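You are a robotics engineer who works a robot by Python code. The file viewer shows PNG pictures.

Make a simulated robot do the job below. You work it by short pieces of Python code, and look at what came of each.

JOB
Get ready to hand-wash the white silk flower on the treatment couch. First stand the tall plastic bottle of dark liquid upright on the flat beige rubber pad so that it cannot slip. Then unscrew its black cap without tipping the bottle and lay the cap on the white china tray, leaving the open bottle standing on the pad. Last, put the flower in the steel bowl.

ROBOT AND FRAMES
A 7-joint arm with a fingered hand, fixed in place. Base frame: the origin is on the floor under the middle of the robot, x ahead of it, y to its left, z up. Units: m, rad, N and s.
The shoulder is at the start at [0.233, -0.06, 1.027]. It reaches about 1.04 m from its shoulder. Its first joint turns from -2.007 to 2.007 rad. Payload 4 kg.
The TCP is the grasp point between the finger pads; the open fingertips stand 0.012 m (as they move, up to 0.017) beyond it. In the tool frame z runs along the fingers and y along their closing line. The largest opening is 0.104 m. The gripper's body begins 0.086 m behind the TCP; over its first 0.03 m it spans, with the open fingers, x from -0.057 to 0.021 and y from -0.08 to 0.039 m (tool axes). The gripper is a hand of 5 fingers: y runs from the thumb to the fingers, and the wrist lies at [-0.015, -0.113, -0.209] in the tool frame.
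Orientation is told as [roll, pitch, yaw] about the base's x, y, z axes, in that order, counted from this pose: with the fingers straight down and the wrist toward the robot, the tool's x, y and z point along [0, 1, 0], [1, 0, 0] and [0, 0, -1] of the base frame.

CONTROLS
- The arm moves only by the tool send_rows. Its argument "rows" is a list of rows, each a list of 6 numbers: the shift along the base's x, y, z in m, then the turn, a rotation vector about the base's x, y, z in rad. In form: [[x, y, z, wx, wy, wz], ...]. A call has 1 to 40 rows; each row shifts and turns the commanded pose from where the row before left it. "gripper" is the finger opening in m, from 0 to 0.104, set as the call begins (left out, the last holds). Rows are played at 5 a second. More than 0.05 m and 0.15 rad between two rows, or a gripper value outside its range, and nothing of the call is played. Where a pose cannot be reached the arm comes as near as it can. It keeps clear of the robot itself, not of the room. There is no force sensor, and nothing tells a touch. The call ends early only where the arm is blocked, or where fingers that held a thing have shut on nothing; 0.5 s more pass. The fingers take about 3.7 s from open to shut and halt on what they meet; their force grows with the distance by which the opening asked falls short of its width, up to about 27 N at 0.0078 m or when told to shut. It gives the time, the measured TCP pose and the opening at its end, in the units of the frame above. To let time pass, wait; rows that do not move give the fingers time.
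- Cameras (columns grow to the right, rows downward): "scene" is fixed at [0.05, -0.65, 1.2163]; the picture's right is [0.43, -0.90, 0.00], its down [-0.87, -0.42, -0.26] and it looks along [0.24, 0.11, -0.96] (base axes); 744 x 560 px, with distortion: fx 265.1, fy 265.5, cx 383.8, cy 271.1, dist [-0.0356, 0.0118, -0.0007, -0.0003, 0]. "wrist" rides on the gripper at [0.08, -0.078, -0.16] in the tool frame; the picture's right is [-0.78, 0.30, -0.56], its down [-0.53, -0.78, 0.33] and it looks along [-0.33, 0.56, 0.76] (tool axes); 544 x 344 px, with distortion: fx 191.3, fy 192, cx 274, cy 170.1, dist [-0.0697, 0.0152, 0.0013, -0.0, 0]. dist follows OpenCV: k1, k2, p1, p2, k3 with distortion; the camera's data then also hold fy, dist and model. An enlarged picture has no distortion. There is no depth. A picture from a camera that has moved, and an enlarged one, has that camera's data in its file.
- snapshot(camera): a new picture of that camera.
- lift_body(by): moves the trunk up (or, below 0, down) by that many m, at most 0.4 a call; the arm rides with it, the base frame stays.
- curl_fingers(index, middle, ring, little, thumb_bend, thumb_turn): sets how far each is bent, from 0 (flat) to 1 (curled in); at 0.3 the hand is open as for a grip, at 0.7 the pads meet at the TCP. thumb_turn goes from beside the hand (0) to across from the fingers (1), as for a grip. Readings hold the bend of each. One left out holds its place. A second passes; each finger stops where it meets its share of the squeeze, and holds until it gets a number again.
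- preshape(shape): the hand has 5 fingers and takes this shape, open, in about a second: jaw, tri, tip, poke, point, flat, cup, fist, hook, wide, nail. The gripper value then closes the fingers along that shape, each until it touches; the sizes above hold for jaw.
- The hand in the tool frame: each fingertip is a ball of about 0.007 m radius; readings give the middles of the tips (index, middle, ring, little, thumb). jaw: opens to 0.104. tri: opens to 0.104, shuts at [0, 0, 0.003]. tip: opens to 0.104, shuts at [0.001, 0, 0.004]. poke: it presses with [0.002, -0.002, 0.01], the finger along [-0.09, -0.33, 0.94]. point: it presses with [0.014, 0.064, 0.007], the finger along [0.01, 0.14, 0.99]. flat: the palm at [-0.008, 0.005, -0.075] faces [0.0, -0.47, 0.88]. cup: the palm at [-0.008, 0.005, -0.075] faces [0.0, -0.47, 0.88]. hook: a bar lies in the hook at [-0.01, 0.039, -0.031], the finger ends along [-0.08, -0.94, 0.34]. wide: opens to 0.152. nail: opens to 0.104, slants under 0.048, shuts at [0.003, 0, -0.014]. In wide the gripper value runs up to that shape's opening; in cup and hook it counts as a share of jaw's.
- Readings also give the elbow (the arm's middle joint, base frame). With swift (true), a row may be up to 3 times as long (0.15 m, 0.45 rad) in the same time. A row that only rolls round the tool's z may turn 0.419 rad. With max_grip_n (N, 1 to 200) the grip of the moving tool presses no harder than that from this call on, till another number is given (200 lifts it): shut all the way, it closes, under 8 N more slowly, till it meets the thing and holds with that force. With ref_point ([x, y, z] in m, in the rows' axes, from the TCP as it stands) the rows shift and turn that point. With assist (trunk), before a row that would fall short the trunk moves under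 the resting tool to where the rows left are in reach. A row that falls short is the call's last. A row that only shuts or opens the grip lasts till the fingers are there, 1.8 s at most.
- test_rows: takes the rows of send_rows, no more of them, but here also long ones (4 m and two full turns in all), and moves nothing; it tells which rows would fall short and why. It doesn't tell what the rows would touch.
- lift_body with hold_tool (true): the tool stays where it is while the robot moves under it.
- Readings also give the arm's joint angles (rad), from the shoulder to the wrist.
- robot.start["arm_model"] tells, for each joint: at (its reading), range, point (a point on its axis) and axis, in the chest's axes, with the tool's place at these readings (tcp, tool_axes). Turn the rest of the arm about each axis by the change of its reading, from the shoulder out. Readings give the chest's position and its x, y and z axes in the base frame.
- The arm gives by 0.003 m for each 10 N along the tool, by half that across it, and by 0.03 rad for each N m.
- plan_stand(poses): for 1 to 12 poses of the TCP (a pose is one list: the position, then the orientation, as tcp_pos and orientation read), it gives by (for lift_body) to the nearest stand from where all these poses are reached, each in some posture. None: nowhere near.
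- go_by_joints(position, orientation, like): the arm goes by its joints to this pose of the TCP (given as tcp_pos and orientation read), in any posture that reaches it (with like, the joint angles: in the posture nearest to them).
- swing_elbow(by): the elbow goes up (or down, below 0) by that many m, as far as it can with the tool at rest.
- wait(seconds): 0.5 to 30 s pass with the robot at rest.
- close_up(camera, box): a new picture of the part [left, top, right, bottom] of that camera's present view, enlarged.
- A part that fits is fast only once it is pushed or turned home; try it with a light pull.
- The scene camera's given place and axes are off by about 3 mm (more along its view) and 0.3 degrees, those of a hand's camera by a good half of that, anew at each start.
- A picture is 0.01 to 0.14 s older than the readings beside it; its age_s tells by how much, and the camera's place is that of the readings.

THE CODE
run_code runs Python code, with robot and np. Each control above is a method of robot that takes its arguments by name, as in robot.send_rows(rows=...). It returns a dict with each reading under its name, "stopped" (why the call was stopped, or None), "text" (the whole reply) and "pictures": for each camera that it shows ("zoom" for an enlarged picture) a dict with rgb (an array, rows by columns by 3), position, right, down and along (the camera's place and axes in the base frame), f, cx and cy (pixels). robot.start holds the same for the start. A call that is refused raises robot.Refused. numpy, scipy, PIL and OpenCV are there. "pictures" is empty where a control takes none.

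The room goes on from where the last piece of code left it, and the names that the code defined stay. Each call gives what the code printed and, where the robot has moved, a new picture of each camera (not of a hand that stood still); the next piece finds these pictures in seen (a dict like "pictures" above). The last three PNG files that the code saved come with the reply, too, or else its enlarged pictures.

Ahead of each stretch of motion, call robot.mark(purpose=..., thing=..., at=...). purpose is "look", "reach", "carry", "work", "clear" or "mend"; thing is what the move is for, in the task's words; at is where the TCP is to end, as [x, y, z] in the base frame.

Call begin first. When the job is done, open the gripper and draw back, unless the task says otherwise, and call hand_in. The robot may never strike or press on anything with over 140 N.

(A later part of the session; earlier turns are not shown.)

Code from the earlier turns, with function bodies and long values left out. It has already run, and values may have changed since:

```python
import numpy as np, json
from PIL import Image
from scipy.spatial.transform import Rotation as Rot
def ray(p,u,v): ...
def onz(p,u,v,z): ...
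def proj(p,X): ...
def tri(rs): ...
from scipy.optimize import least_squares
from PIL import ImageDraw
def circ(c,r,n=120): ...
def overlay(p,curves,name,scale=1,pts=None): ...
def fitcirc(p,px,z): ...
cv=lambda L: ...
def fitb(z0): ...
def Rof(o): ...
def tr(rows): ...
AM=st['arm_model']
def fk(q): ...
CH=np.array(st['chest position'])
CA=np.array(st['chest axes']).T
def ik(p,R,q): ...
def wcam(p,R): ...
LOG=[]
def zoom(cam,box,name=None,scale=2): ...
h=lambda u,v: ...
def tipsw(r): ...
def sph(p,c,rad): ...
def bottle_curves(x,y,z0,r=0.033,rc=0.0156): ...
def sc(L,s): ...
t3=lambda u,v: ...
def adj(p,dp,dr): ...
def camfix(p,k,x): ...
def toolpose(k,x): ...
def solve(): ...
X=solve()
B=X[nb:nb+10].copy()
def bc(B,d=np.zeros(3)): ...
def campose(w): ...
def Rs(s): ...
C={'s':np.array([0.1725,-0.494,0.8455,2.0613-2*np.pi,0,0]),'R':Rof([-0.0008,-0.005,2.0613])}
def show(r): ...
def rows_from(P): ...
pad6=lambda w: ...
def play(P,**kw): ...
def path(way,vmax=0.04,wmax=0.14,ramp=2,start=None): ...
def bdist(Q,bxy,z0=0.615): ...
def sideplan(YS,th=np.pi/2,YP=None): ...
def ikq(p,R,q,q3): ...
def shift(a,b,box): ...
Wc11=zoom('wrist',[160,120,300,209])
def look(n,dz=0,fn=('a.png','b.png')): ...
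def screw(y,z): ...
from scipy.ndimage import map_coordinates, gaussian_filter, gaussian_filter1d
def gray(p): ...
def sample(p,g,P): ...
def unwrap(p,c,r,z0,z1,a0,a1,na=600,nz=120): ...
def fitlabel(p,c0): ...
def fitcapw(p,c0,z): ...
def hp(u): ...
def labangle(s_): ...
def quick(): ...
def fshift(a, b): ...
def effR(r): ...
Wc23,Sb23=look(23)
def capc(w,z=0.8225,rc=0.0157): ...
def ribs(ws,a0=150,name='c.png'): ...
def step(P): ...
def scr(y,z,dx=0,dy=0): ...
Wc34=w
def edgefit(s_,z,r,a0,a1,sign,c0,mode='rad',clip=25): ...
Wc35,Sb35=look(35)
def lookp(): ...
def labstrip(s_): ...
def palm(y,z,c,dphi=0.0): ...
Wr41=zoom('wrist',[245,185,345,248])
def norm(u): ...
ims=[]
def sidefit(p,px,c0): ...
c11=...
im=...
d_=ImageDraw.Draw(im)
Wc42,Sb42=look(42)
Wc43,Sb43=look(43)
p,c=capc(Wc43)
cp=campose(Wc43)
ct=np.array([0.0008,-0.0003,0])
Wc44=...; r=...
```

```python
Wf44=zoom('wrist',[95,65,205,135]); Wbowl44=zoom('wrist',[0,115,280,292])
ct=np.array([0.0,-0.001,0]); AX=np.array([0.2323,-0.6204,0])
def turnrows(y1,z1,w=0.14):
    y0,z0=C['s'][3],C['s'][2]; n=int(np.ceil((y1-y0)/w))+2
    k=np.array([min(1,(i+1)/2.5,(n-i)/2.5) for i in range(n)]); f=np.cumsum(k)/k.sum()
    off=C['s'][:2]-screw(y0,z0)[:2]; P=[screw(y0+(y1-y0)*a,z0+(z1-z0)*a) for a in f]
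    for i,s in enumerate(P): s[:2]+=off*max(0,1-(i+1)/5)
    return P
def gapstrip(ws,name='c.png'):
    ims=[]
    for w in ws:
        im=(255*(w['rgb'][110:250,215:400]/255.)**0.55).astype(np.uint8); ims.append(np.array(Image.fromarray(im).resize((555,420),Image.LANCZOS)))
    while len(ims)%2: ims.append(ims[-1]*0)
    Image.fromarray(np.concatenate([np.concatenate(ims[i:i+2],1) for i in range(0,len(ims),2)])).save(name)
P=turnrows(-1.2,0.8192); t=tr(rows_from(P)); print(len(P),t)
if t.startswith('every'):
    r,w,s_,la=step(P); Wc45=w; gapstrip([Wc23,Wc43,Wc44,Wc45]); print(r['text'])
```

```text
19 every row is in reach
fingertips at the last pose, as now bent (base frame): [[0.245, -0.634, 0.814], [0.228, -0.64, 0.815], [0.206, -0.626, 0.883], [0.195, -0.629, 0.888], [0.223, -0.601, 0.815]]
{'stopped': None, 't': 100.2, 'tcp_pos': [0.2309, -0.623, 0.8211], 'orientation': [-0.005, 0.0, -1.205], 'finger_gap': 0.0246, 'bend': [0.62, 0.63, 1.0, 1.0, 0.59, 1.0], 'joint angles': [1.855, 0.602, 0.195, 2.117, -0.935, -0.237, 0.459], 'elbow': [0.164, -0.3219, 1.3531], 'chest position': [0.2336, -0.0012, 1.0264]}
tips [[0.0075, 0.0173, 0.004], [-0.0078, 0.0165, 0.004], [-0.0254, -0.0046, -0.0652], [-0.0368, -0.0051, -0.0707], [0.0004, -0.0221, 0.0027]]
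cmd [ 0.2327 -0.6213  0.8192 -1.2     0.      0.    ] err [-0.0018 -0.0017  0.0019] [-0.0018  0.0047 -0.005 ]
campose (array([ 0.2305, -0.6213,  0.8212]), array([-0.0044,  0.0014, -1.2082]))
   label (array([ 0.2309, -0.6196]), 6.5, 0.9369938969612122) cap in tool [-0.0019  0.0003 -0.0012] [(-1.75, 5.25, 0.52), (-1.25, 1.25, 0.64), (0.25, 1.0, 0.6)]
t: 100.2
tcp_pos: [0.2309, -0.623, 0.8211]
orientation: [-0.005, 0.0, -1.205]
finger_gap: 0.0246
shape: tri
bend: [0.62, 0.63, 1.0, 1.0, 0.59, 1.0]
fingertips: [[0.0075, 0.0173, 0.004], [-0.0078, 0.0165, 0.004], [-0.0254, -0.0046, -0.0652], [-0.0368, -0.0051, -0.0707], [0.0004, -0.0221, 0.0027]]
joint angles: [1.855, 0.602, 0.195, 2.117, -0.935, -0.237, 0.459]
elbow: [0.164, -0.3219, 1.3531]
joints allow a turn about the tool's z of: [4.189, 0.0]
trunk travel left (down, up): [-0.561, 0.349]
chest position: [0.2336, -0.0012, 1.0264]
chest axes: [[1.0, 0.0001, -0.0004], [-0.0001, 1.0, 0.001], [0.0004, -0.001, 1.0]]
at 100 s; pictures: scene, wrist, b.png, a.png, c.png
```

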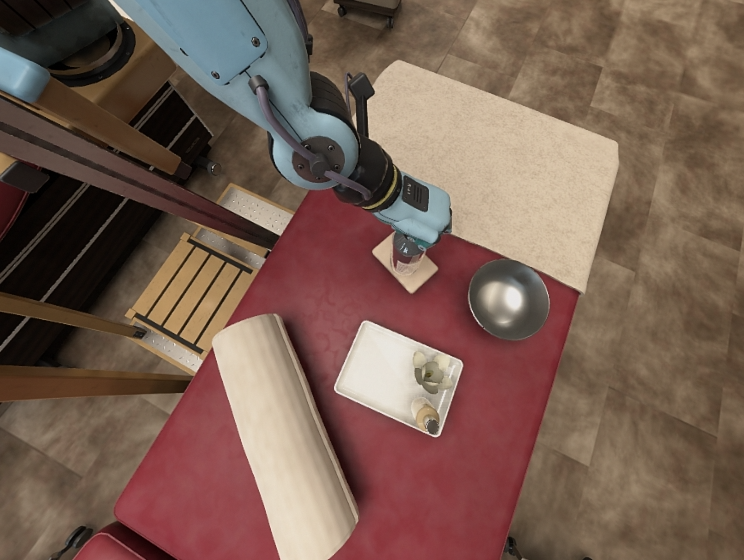

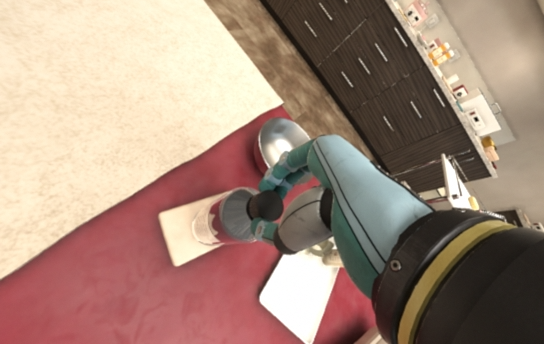

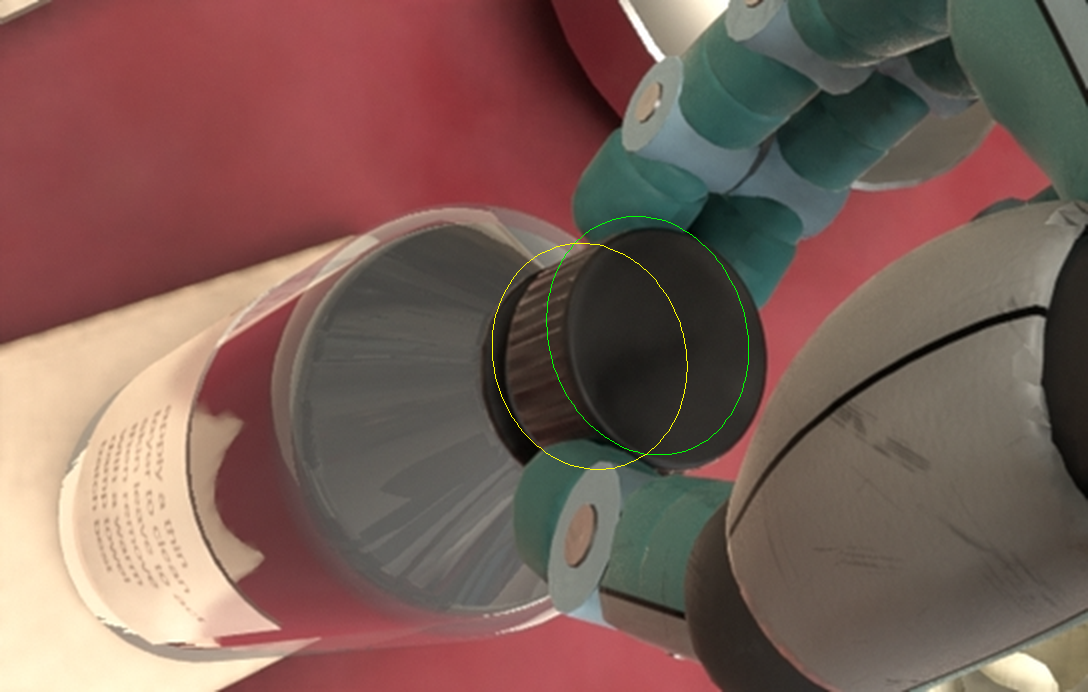

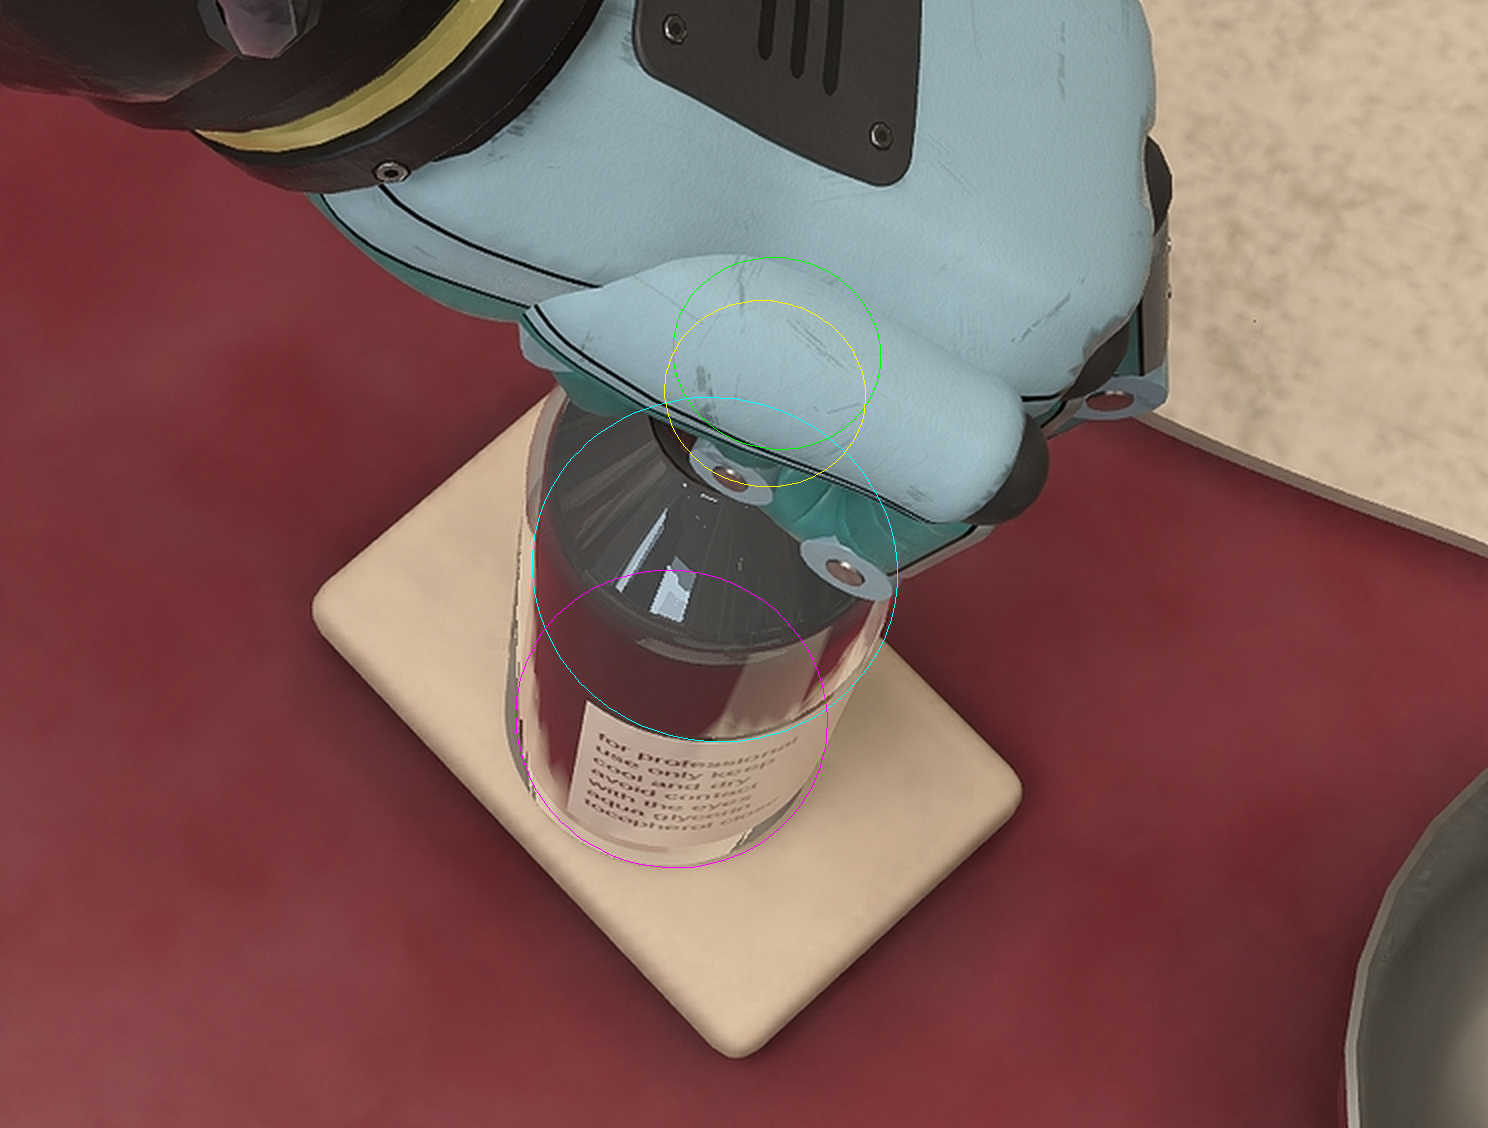

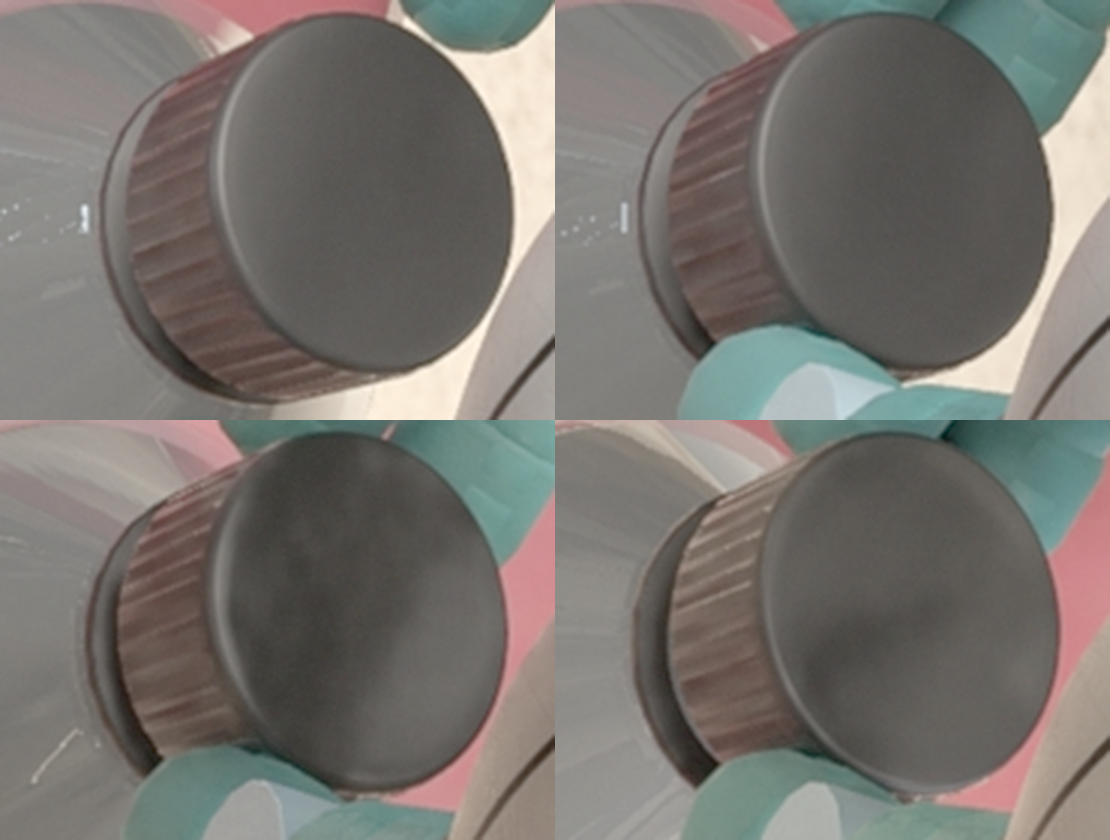

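```python
print(LOG[-1]['text'])
for y in (0.0,0.8,1.6,2.4):
    print(y, tr(rows_from(turnrows(y,0.8192+(y+1.2)/6.283*0.003))))
w,s_=look(0)
sn=robot.snapshot(camera='scene')['pictures']['scene']; Image.fromarray(sn['rgb']).resize((1488,1120),Image.LANCZOS).save('c.png')
```

```text
t: 100.2
tcp_pos: [0.2309, -0.623, 0.8211]
orientation: [-0.005, 0.0, -1.205]
finger_gap: 0.0246
shape: tri
bend: [0.62, 0.63, 1.0, 1.0, 0.59, 1.0]
fingertips: [[0.0075, 0.0173, 0.004], [-0.0078, 0.0165, 0.004], [-0.0254, -0.0046, -0.0652], [-0.0368, -0.0051, -0.0707], [0.0004, -0.0221, 0.0027]]
joint angles: [1.855, 0.602, 0.195, 2.117, -0.935, -0.237, 0.459]
elbow: [0.164, -0.3219, 1.3531]
joints allow a turn about the tool's z of: [4.189, 0.0]
trunk travel left (down, up): [-0.561, 0.349]
chest position: [0.2336, -0.0012, 1.0264]
chest axes: [[1.0, 0.0001, -0.0004], [-0.0001, 1.0, 0.001], [0.0004, -0.001, 1.0]]
0.0 every row is in reach
fingertips at the last pose, as now bent (base frame): [[0.249, -0.613, 0.815], [0.249, -0.629, 0.815], [0.227, -0.646, 0.884], [0.226, -0.658, 0.889], [0.21, -0.621, 0.816]]
0.8 every row is in reach
fingertips at the last pose, as now bent (base frame): [[0.238, -0.602, 0.816], [0.249, -0.613, 0.816], [0.246, -0.641, 0.885], [0.254, -0.65, 0.89], [0.216, -0.636, 0.817]]
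1.6 every row is in reach
fingertips at the last pose, as now bent (base frame): [[0.223, -0.603, 0.816], [0.239, -0.603, 0.816], [0.256, -0.624, 0.885], [0.268, -0.625, 0.89], [0.232, -0.642, 0.817]]
2.4 every row is in reach
fingertips at the last pose, as now bent (base frame): [[0.213, -0.614, 0.817], [0.223, -0.603, 0.817], [0.251, -0.605, 0.886], [0.26, -0.597, 0.891], [0.247, -0.635, 0.818]]
campose (array([ 0.2305, -0.6213,  0.8212]), array([-0.0044,  0.0014, -1.2082]))
at 100 s; pictures: scene, wrist, b.png, a.png, c.png
```

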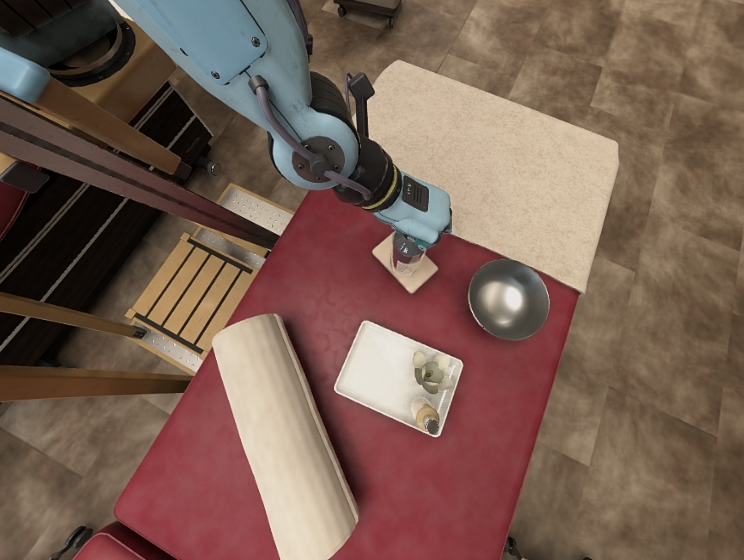

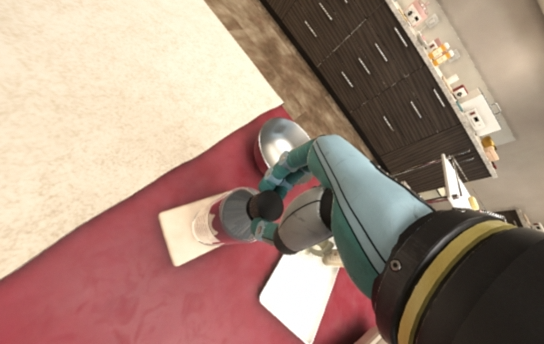

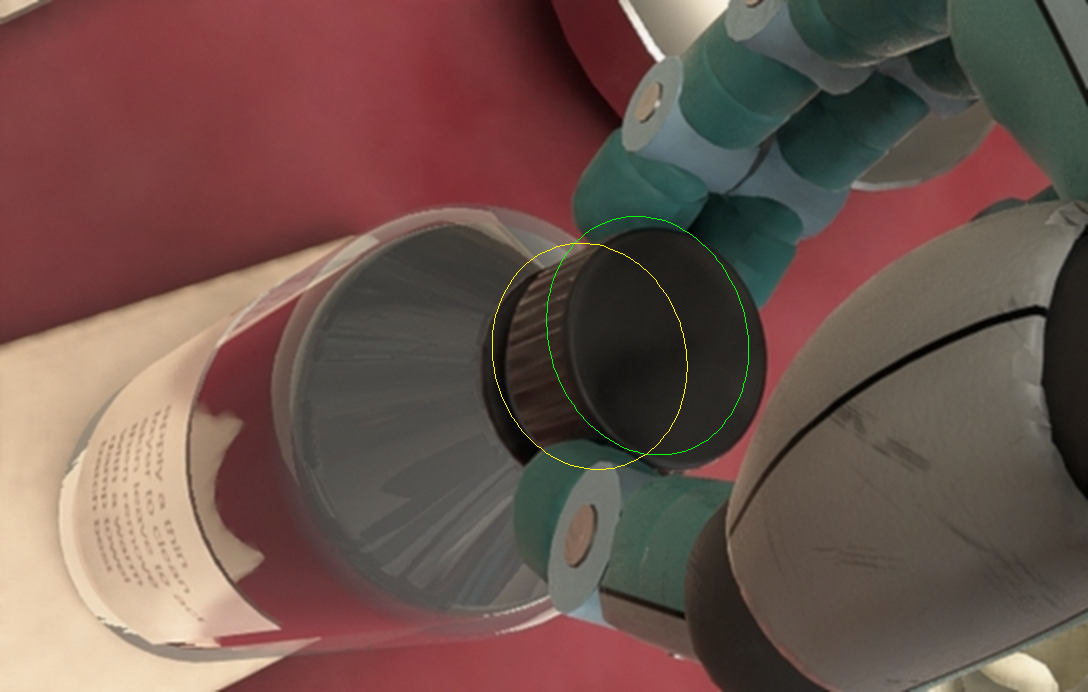

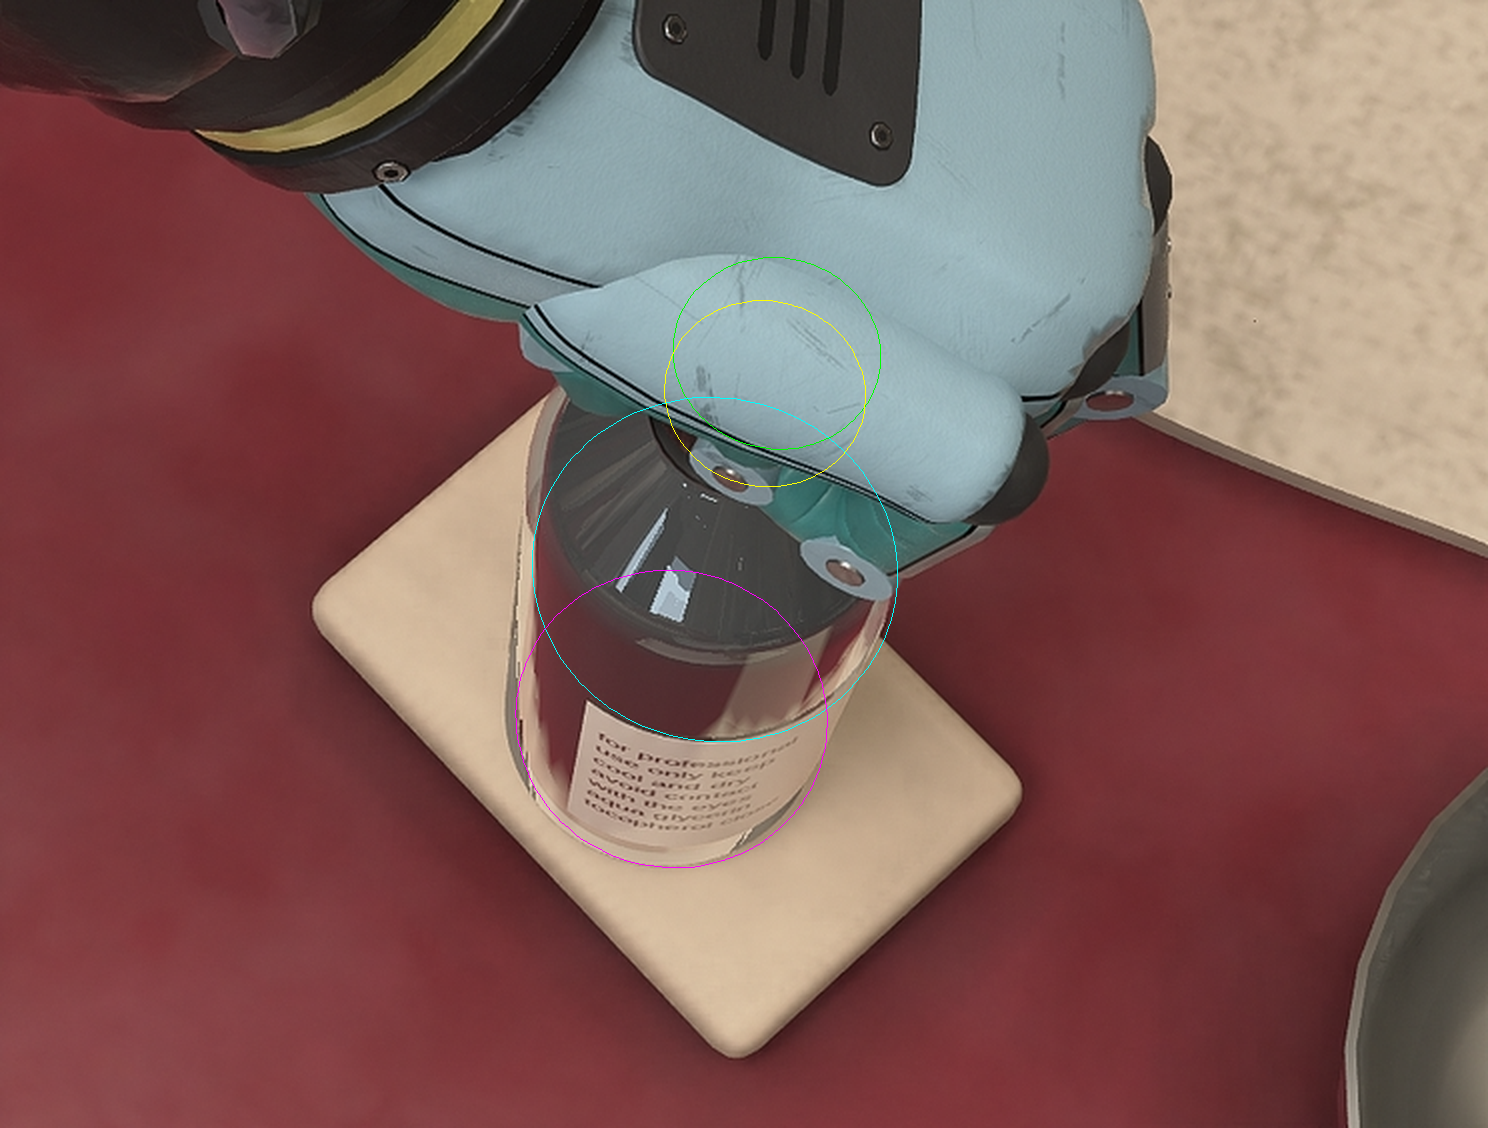

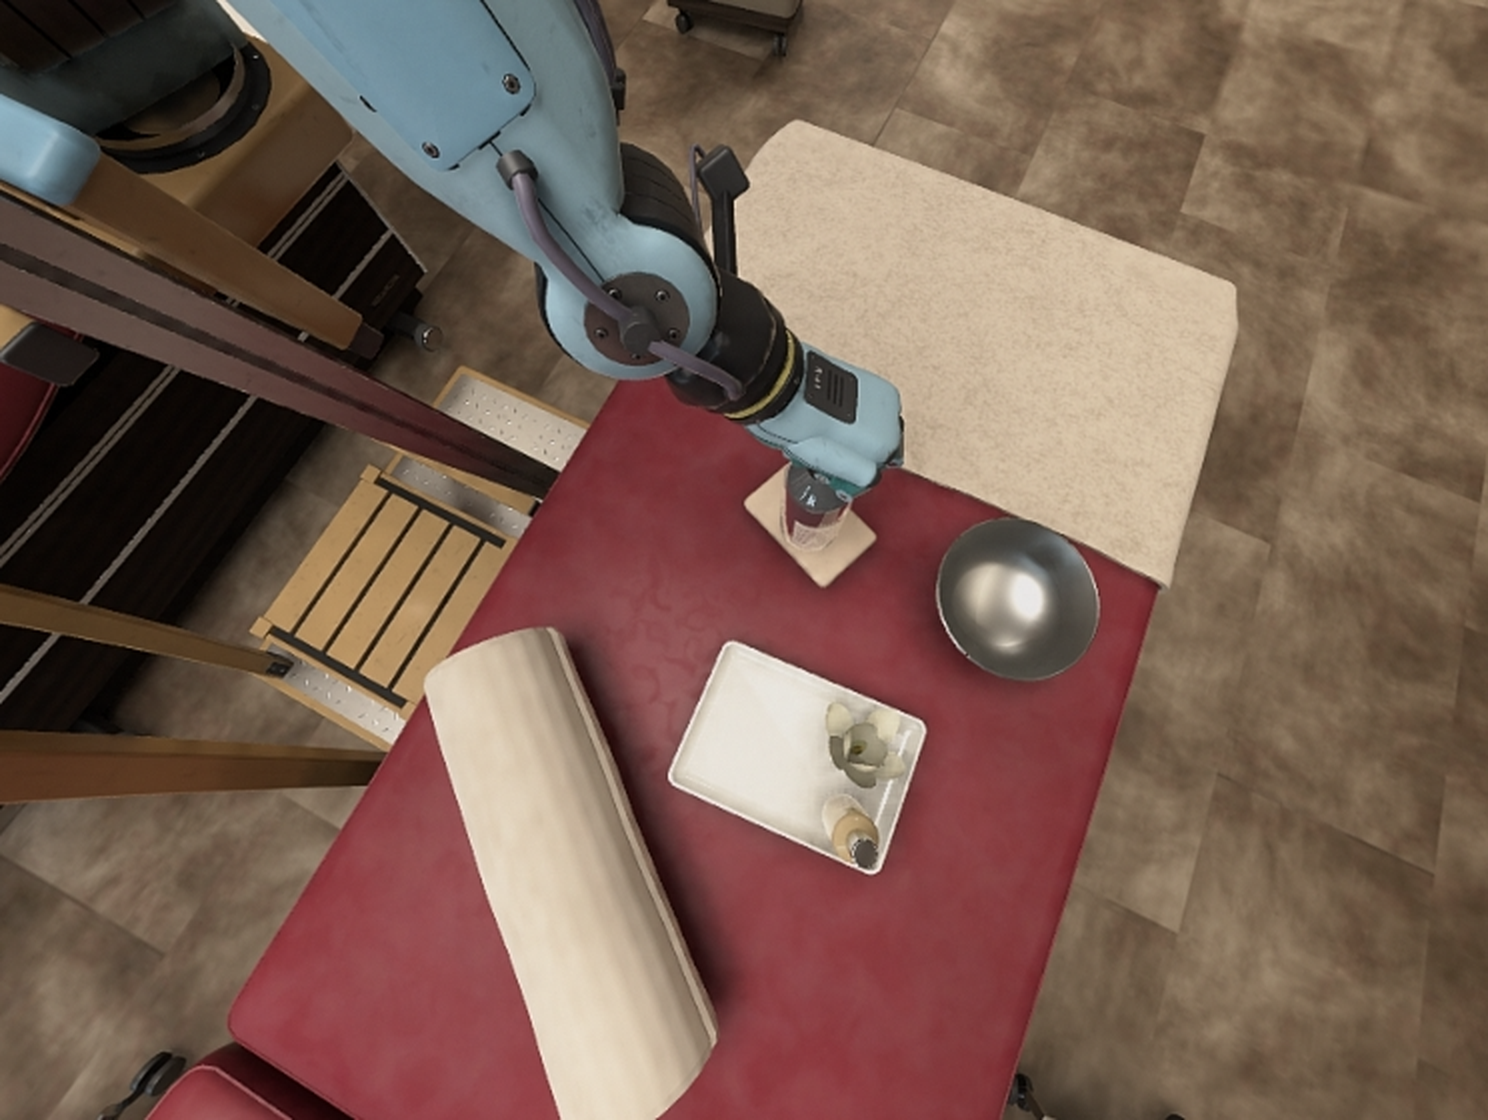

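```python
LO=np.array(AM['range'])[:,0];HI=np.array(AM['range'])[:,1]
def ikl(p,R,q):
    q=np.array(q,float)
    for it in range(100):
        P,Rr,_=fk(q); e=np.r_[CA.T@(p-CH)-P,Rot.from_matrix(CA.T@R@Rr.T).as_rotvec()]
        if np.linalg.norm(e)<1e-5:break
        J=np.zeros((6,7))
        for i in range(7):
            d=q.copy();d[i]+=1e-5;P2,R2,_=fk(d);J[:,i]=np.r_[P2-P,Rot.from_matrix(R2@Rr.T).as_rotvec()]/1e-5
        free=np.ones(7,bool)
        for k in range(4):
            Jf=J*free; dq=Jf.T@np.linalg.solve(Jf@Jf.T+1e-4*np.eye(6),e)
            bad=((q>=HI-1e-6)&(dq>0))|((q<=LO+1e-6)&(dq<0))
            if not bad.any():break
            free&=~bad
        q=np.clip(q+dq,LO,HI)
    return q,np.linalg.norm(e)
q=np.array(LOG[-1]['joint angles'])
for s in turnrows(2.4,0.821):
    q2,e=ikl(s[:3],Rs(s),q); print(round(s[3],2),q2,round(abs(q2-q).max(),2),round(e,4), CH+CA@fk(q2)[2][3]); q=q2
```

```text
-1.15 [ 1.9218  0.6219  0.2709  2.1024 -1.0385 -0.2204  0.4828] 0.1 0.0 [ 0.1471 -0.3245  1.3486]
-1.04 [ 1.9486  0.6344  0.2826  2.0763 -1.3655 -0.2501  0.6973] 0.33 0.0 [ 0.139  -0.3259  1.3452]
-0.9 [ 1.9497  0.6476  0.2621  2.0386 -1.6726 -0.3246  0.8772] 0.31 0.0 [ 0.1364 -0.3296  1.3413]
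-0.76 [ 1.9386  0.662   0.2317  1.996  -1.8743 -0.4159  0.9583] 0.2 0.0 [ 0.1366 -0.3346  1.337 ]
-0.63 [ 1.9193  0.6782  0.1962  1.9495 -2.0142 -0.5145  0.9824] 0.14 0.0 [ 0.1389 -0.3409  1.332 ]
-0.49 [ 1.9042  0.6974  0.1712  1.8999 -2.1282 -0.6096  0.9806] 0.11 0.0 [ 0.1402 -0.3475  1.3261]
-0.35 [ 1.892   0.7186  0.155   1.848  -2.2277 -0.7009  0.9643] 0.1 0.0 [ 0.1411 -0.3545  1.3196]
-0.22 [ 1.881   0.7413  0.1453  1.7947 -2.3176 -0.7889  0.9383] 0.09 0.0 [ 0.142  -0.3616  1.3125]
-0.08 [ 1.8703  0.7647  0.1405  1.7408 -2.4008 -0.8738  0.905 ] 0.08 0.0 [ 0.1431 -0.3689  1.305 ]
0.05 [ 1.8591  0.7884  0.1395  1.6873 -2.479  -0.9554  0.8657] 0.08 0.0 [ 0.1447 -0.3761  1.2973]
0.19 [ 1.847   0.8119  0.1413  1.6349 -2.5536 -1.0337  0.8211] 0.08 0.0 [ 0.1469 -0.3832  1.2895]
0.33 [ 1.8338  0.8348  0.1452  1.5845 -2.6255 -1.1082  0.7716] 0.07 0.0 [ 0.1498 -0.3901  1.2818]
0.46 [ 1.8194  0.8566  0.1506  1.5369 -2.6957 -1.1785  0.7172] 0.07 0.0 [ 0.1534 -0.3966  1.2743]
0.6 [ 1.8037  0.8769  0.1571  1.4931 -2.7648 -1.2439  0.6582] 0.07 0.0 [ 0.1578 -0.4026  1.2673]
0.74 [ 1.7869  0.8951  0.1641  1.4539 -2.8335 -1.3037  0.5946] 0.07 0.0 [ 0.1629 -0.4081  1.2608]
0.87 [ 1.7337  0.907   0.1137  1.4202 -2.8623 -1.3652  0.4955] 0.1 0.0 [ 0.1791 -0.4139  1.2564]
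1.01 [ 1.6527  0.9164  0.0169  1.3928 -2.8623 -1.4229  0.3683] 0.13 0.0 [ 0.2039 -0.4191  1.2528]
1.15 [ 1.5699  0.9273 -0.0845  1.3723 -2.8623 -1.4691  0.2356] 0.13 0.0 [ 0.2297 -0.4226  1.249 ]
1.28 [ 1.4861  0.94   -0.1891  1.3593 -2.8623 -1.5029  0.098 ] 0.14 0.0 [ 0.2562 -0.4244  1.2448]
1.42 [ 1.4023  0.9546 -0.2948  1.3542 -2.8623 -1.5234 -0.0434] 0.14 0.0 [ 0.283  -0.4243  1.2403]
1.55 [ 1.3193  0.9709 -0.4002  1.3571 -2.8618 -1.5302 -0.1875] 0.14 0.0 [ 0.3099 -0.4224  1.2354]
1.69 [ 1.2391  0.9884 -0.5006  1.368  -2.8619 -1.5227 -0.3314] 0.14 0.0 [ 0.3362 -0.4188  1.2304]
1.83 [ 1.1623  1.0063 -0.5952  1.3864 -2.8618 -1.5013 -0.4739] 0.14 0.0 [ 0.3615 -0.4134  1.2253]
1.96 [ 1.0896  1.0238 -0.6815  1.412  -2.8618 -1.4663 -0.6132] 0.14 0.0 [ 0.3855 -0.4065  1.2205]
2.1 [ 1.0216  1.0399 -0.7583  1.444  -2.8618 -1.4186 -0.7482] 0.13 0.0 [ 0.4078 -0.3982  1.2161]
2.24 [ 0.9585  1.0535 -0.8249  1.4818 -2.8619 -1.3591 -0.8782] 0.13 0.0 [ 0.4282 -0.3889  1.2126]
2.35 [ 0.9118  1.0621 -0.8707  1.5155 -2.8621 -1.3036 -0.9784] 0.1 0.0 [ 0.443  -0.3809  1.2105]
2.4 [ 0.8897  1.0654 -0.891   1.5334 -2.8623 -1.2735 -1.0272] 0.05 0.0 [ 0.4498 -0.3767  1.2098]
at 100 s; pictures: none, as the robot has not moved
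```

```python
robot.mark(purpose='work',thing='black cap',at=[0.232,-0.621,0.821])
dy=[0.03,0.05,0.06,0.06,0.07,0.08,0.10,0.12]+[0.14]*9+[0.11,0.06]
ys=-1.2+np.cumsum(dy); print(ys[-1])
P=[screw(y,0.8192+(y+1.2)/2.0*0.0016) for y in ys]
r,w,s_,la=step(P)
print(r['text'])
Wc46=zoom('wrist',[240,180,300,230],'c.png',2)
```

```text
0.8000000000000005
{'stopped': None, 't': 104.4, 'tcp_pos': [0.2303, -0.6204, 0.8215], 'orientation': [0.004, -0.006, 0.797], 'finger_gap': 0.0237, 'bend': [0.62, 0.62, 1.0, 1.0, 0.59, 1.0], 'joint angles': [1.522, 0.909, -0.257, 1.438, -2.583, -1.431, 0.351], 'elbow': [0.2407, -0.4154, 1.2582], 'chest position': [0.2335, -0.0016, 1.0267]}
tips [[0.0075, 0.0173, 0.004], [-0.0091, 0.0171, 0.0046], [-0.0254, -0.0046, -0.0652], [-0.0368, -0.0051, -0.0707], [0.0004, -0.0221, 0.0027]]
cmd [ 0.233  -0.6197  0.8208  0.8     0.      0.    ] err [-0.0027 -0.0007  0.0007] [ 0.0071 -0.0013 -0.003 ]
campose (array([ 0.2311, -0.6208,  0.8222]), array([ 0.0018, -0.004 ,  0.7933]))
   label (array([ 0.2314, -0.6198]), 7.5, 0.62014240026474) cap in tool [-0.0025  0.001  -0.0003] [(-24.75, -0.5, 0.23), (0.25, 1.75, 0.63), (1.75, -1.0, 0.96)]
t: 104.4
tcp_pos: [0.2303, -0.6204, 0.8215]
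orientation: [0.004, -0.006, 0.797]
finger_gap: 0.0237
shape: tri
bend: [0.62, 0.62, 1.0, 1.0, 0.59, 1.0]
fingertips: [[0.0075, 0.0173, 0.004], [-0.0091, 0.0171, 0.0046], [-0.0254, -0.0046, -0.0652], [-0.0368, -0.0051, -0.0707], [0.0004, -0.0221, 0.0027]]
joint angles: [1.522, 0.909, -0.257, 1.438, -2.583, -1.431, 0.351]
elbow: [0.2407, -0.4154, 1.2582]
joints allow a turn about the tool's z of: [6.109, -3.491]
trunk travel left (down, up): [-0.561, 0.349]
chest position: [0.2335, -0.0016, 1.0267]
chest axes: [[1.0, -0.0001, -0.0005], [0.0001, 1.0, 0.0013], [0.0005, -0.0013, 1.0]]
at 104 s; pictures: scene, wrist, b.png, a.png, c.png
```

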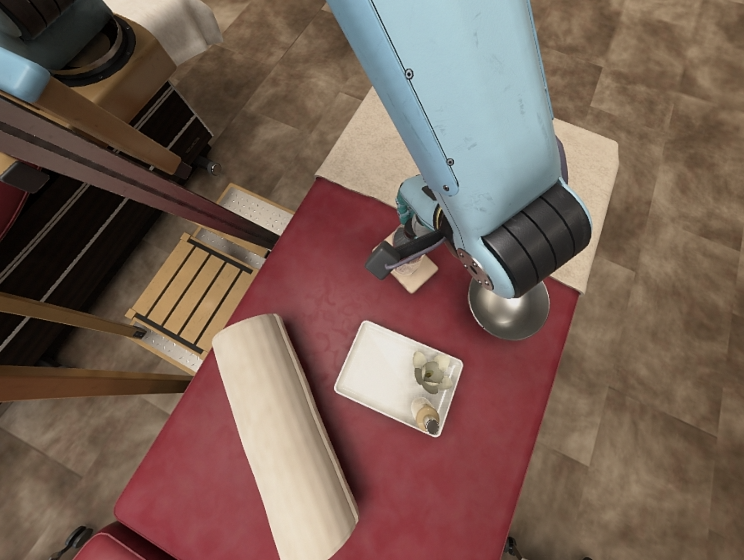

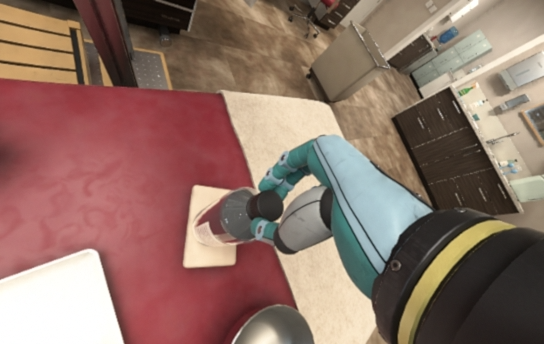

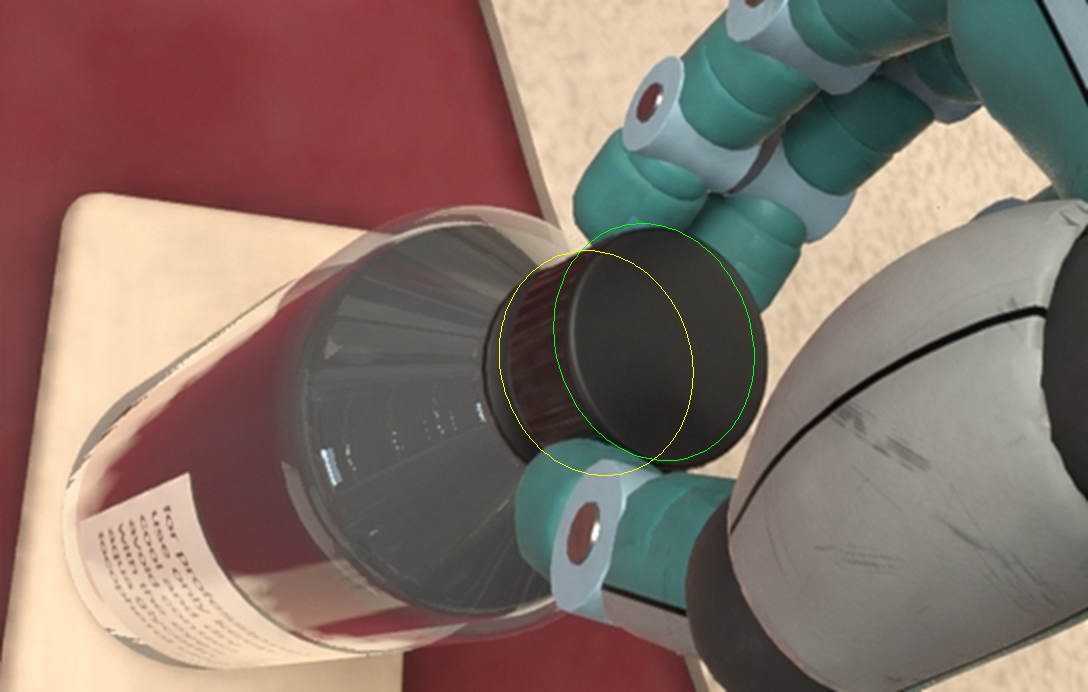

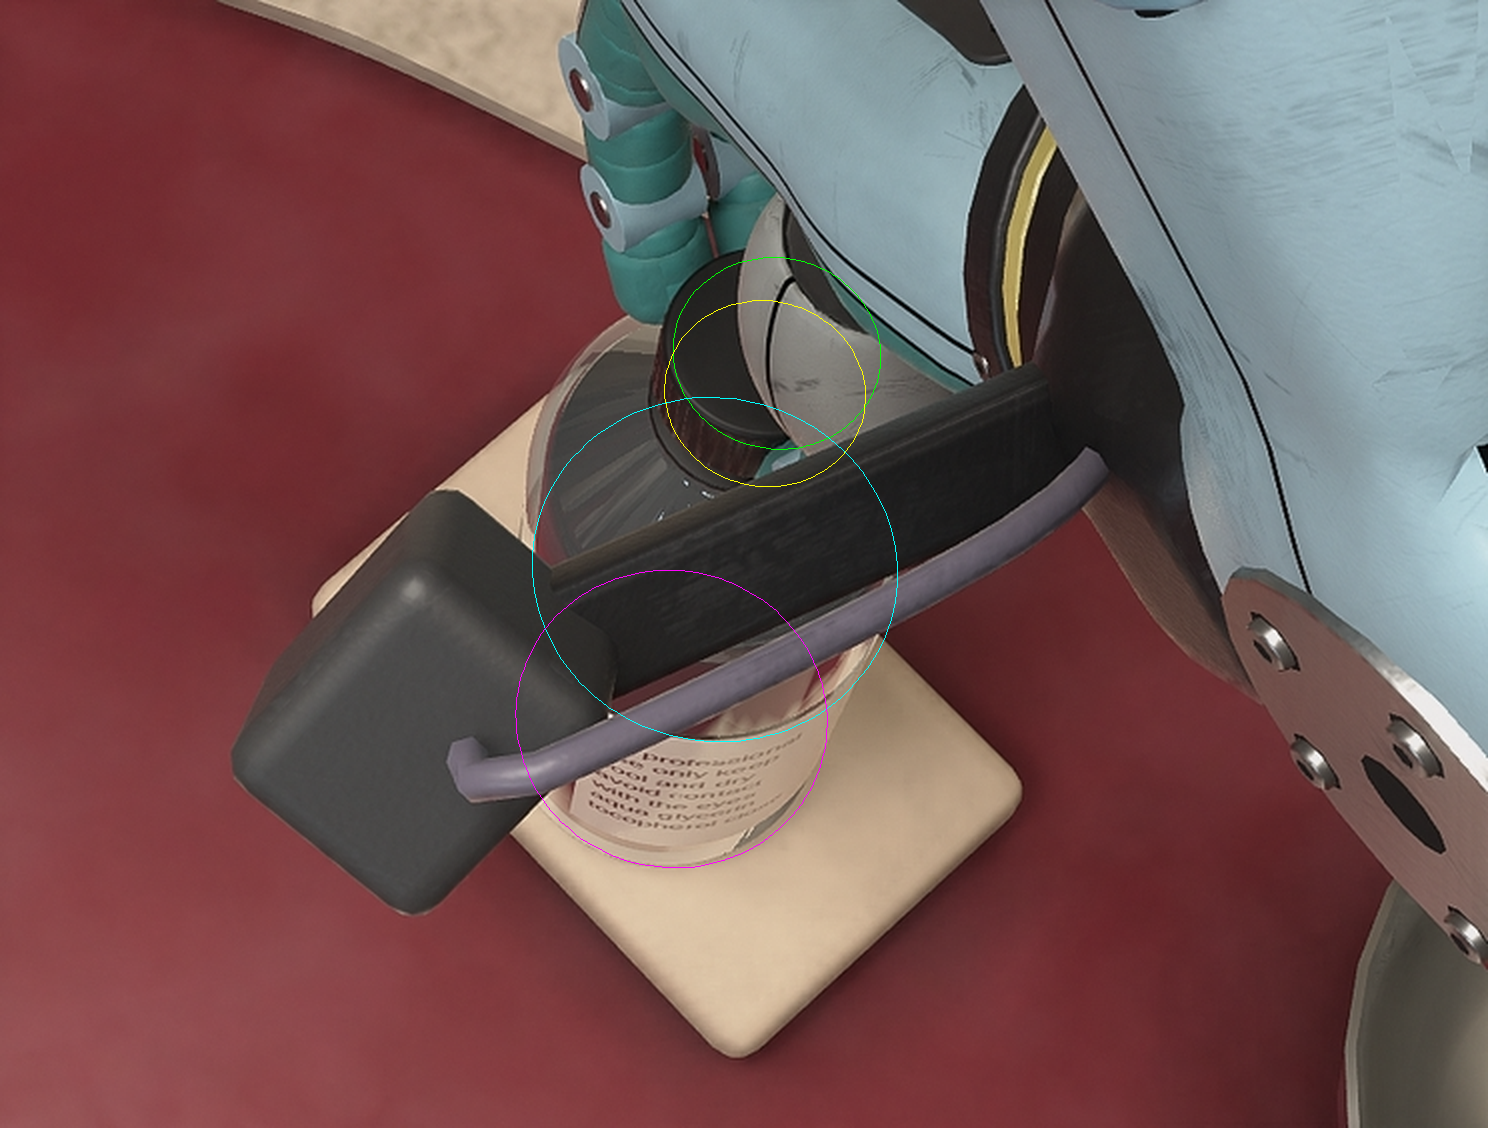

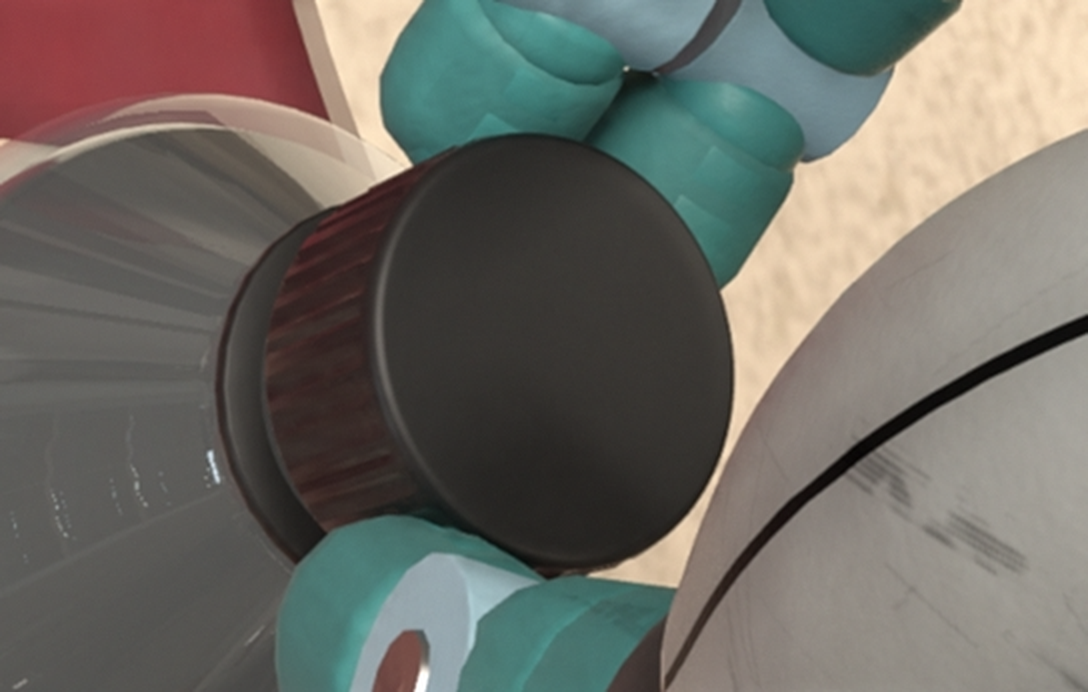

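```python
for k in (Wc43,Wc44,Wc45,Wc46): print(k['f'],k['cx'],k['cy'],k['rgb'].shape)
gapstrip([Wc43,Wc44,Wc45,Wc46])
```

```text
727.8 346.9 39.0 (346, 544, 3)
727.8 346.9 39.0 (346, 544, 3)
727.8 346.9 39.0 (346, 544, 3)
1317.0 299.7 -68.3 (346, 544, 3)
at 104 s; pictures: c.png
```

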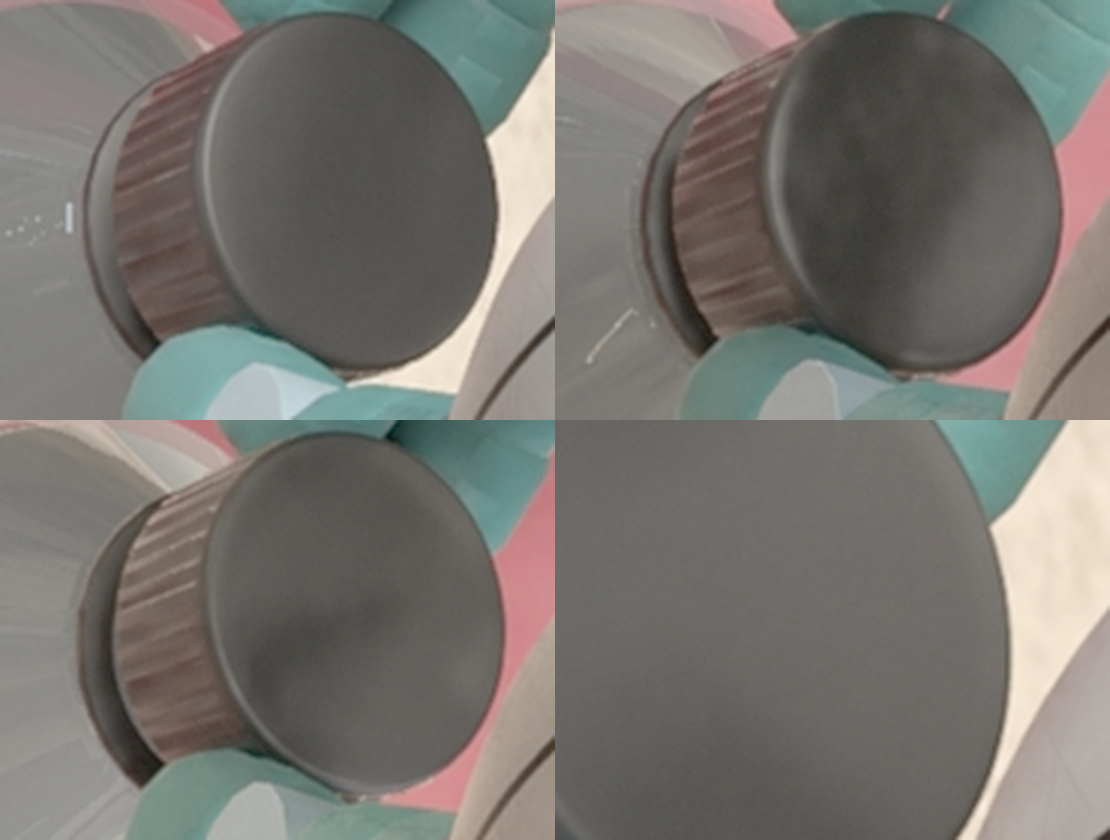

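```python
Wc46=w; S46=s_
gapstrip([Wc43,Wc44,Wc45,Wc46])
```

```text
at 104 s; pictures: c.png
```

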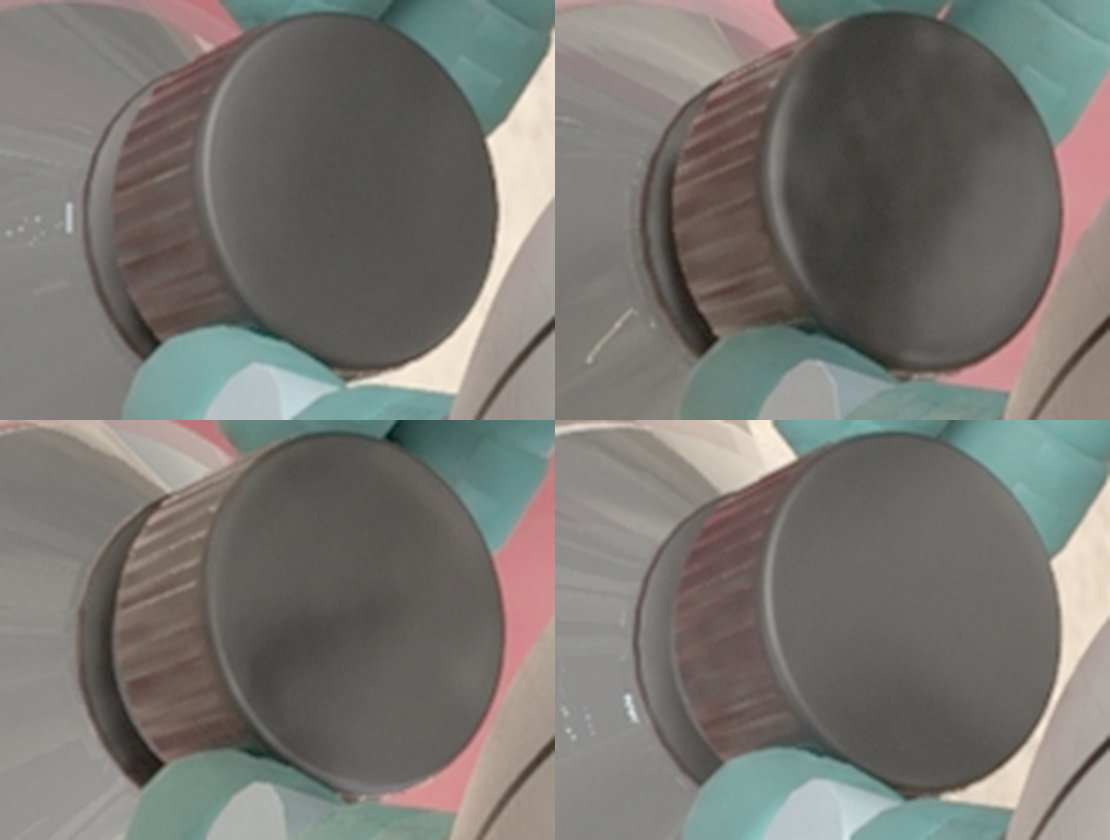

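```python
robot.mark(purpose='work',thing='black cap',at=[0.232,-0.62,0.827])
s0=C['s'].copy()
P=[s0+np.array([-0.0005*f,-0.0002*f,0.006*f,0,0,0]) for f in (0.25,0.6,0.85,1)]
r,w,s_,la=step(P); Wc47=w
gapstrip([Wc46,Wc47])
```

```text
{'stopped': None, 't': 105.5, 'tcp_pos': [0.2316, -0.6207, 0.8271], 'orientation': [0.005, -0.006, 0.797], 'finger_gap': 0.0243, 'bend': [0.63, 0.62, 1.0, 1.0, 0.59, 1.0], 'joint angles': [1.518, 0.902, -0.262, 1.438, -2.585, -1.438, 0.353], 'elbow': [0.2402, -0.4164, 1.2582], 'chest position': [0.2336, -0.0016, 1.0267]}
tips [[0.0083, 0.0178, 0.0029], [-0.0091, 0.0171, 0.0046], [-0.0254, -0.0046, -0.0652], [-0.0368, -0.0051, -0.0707], [-0.0015, -0.022, 0.003]]
cmd [ 0.2325 -0.6199  0.8268  0.8     0.      0.    ] err [-0.0009 -0.0008  0.0003] [ 0.0078 -0.0006 -0.003 ]
campose (array([ 0.2314, -0.6183,  0.8267]), array([ 0.0033, -0.0034,  0.7966]))
   label (array([ 0.231 , -0.6197]), 7.625, 0.657145619392395) cap in tool [-0.0053  0.0027  0.0042] [(-24.0, 1.25, 0.23), (0.5, 2.0, 0.64), (2.25, 2.0, 0.94)]
at 105 s; pictures: scene, wrist, b.png, a.png, c.png
```

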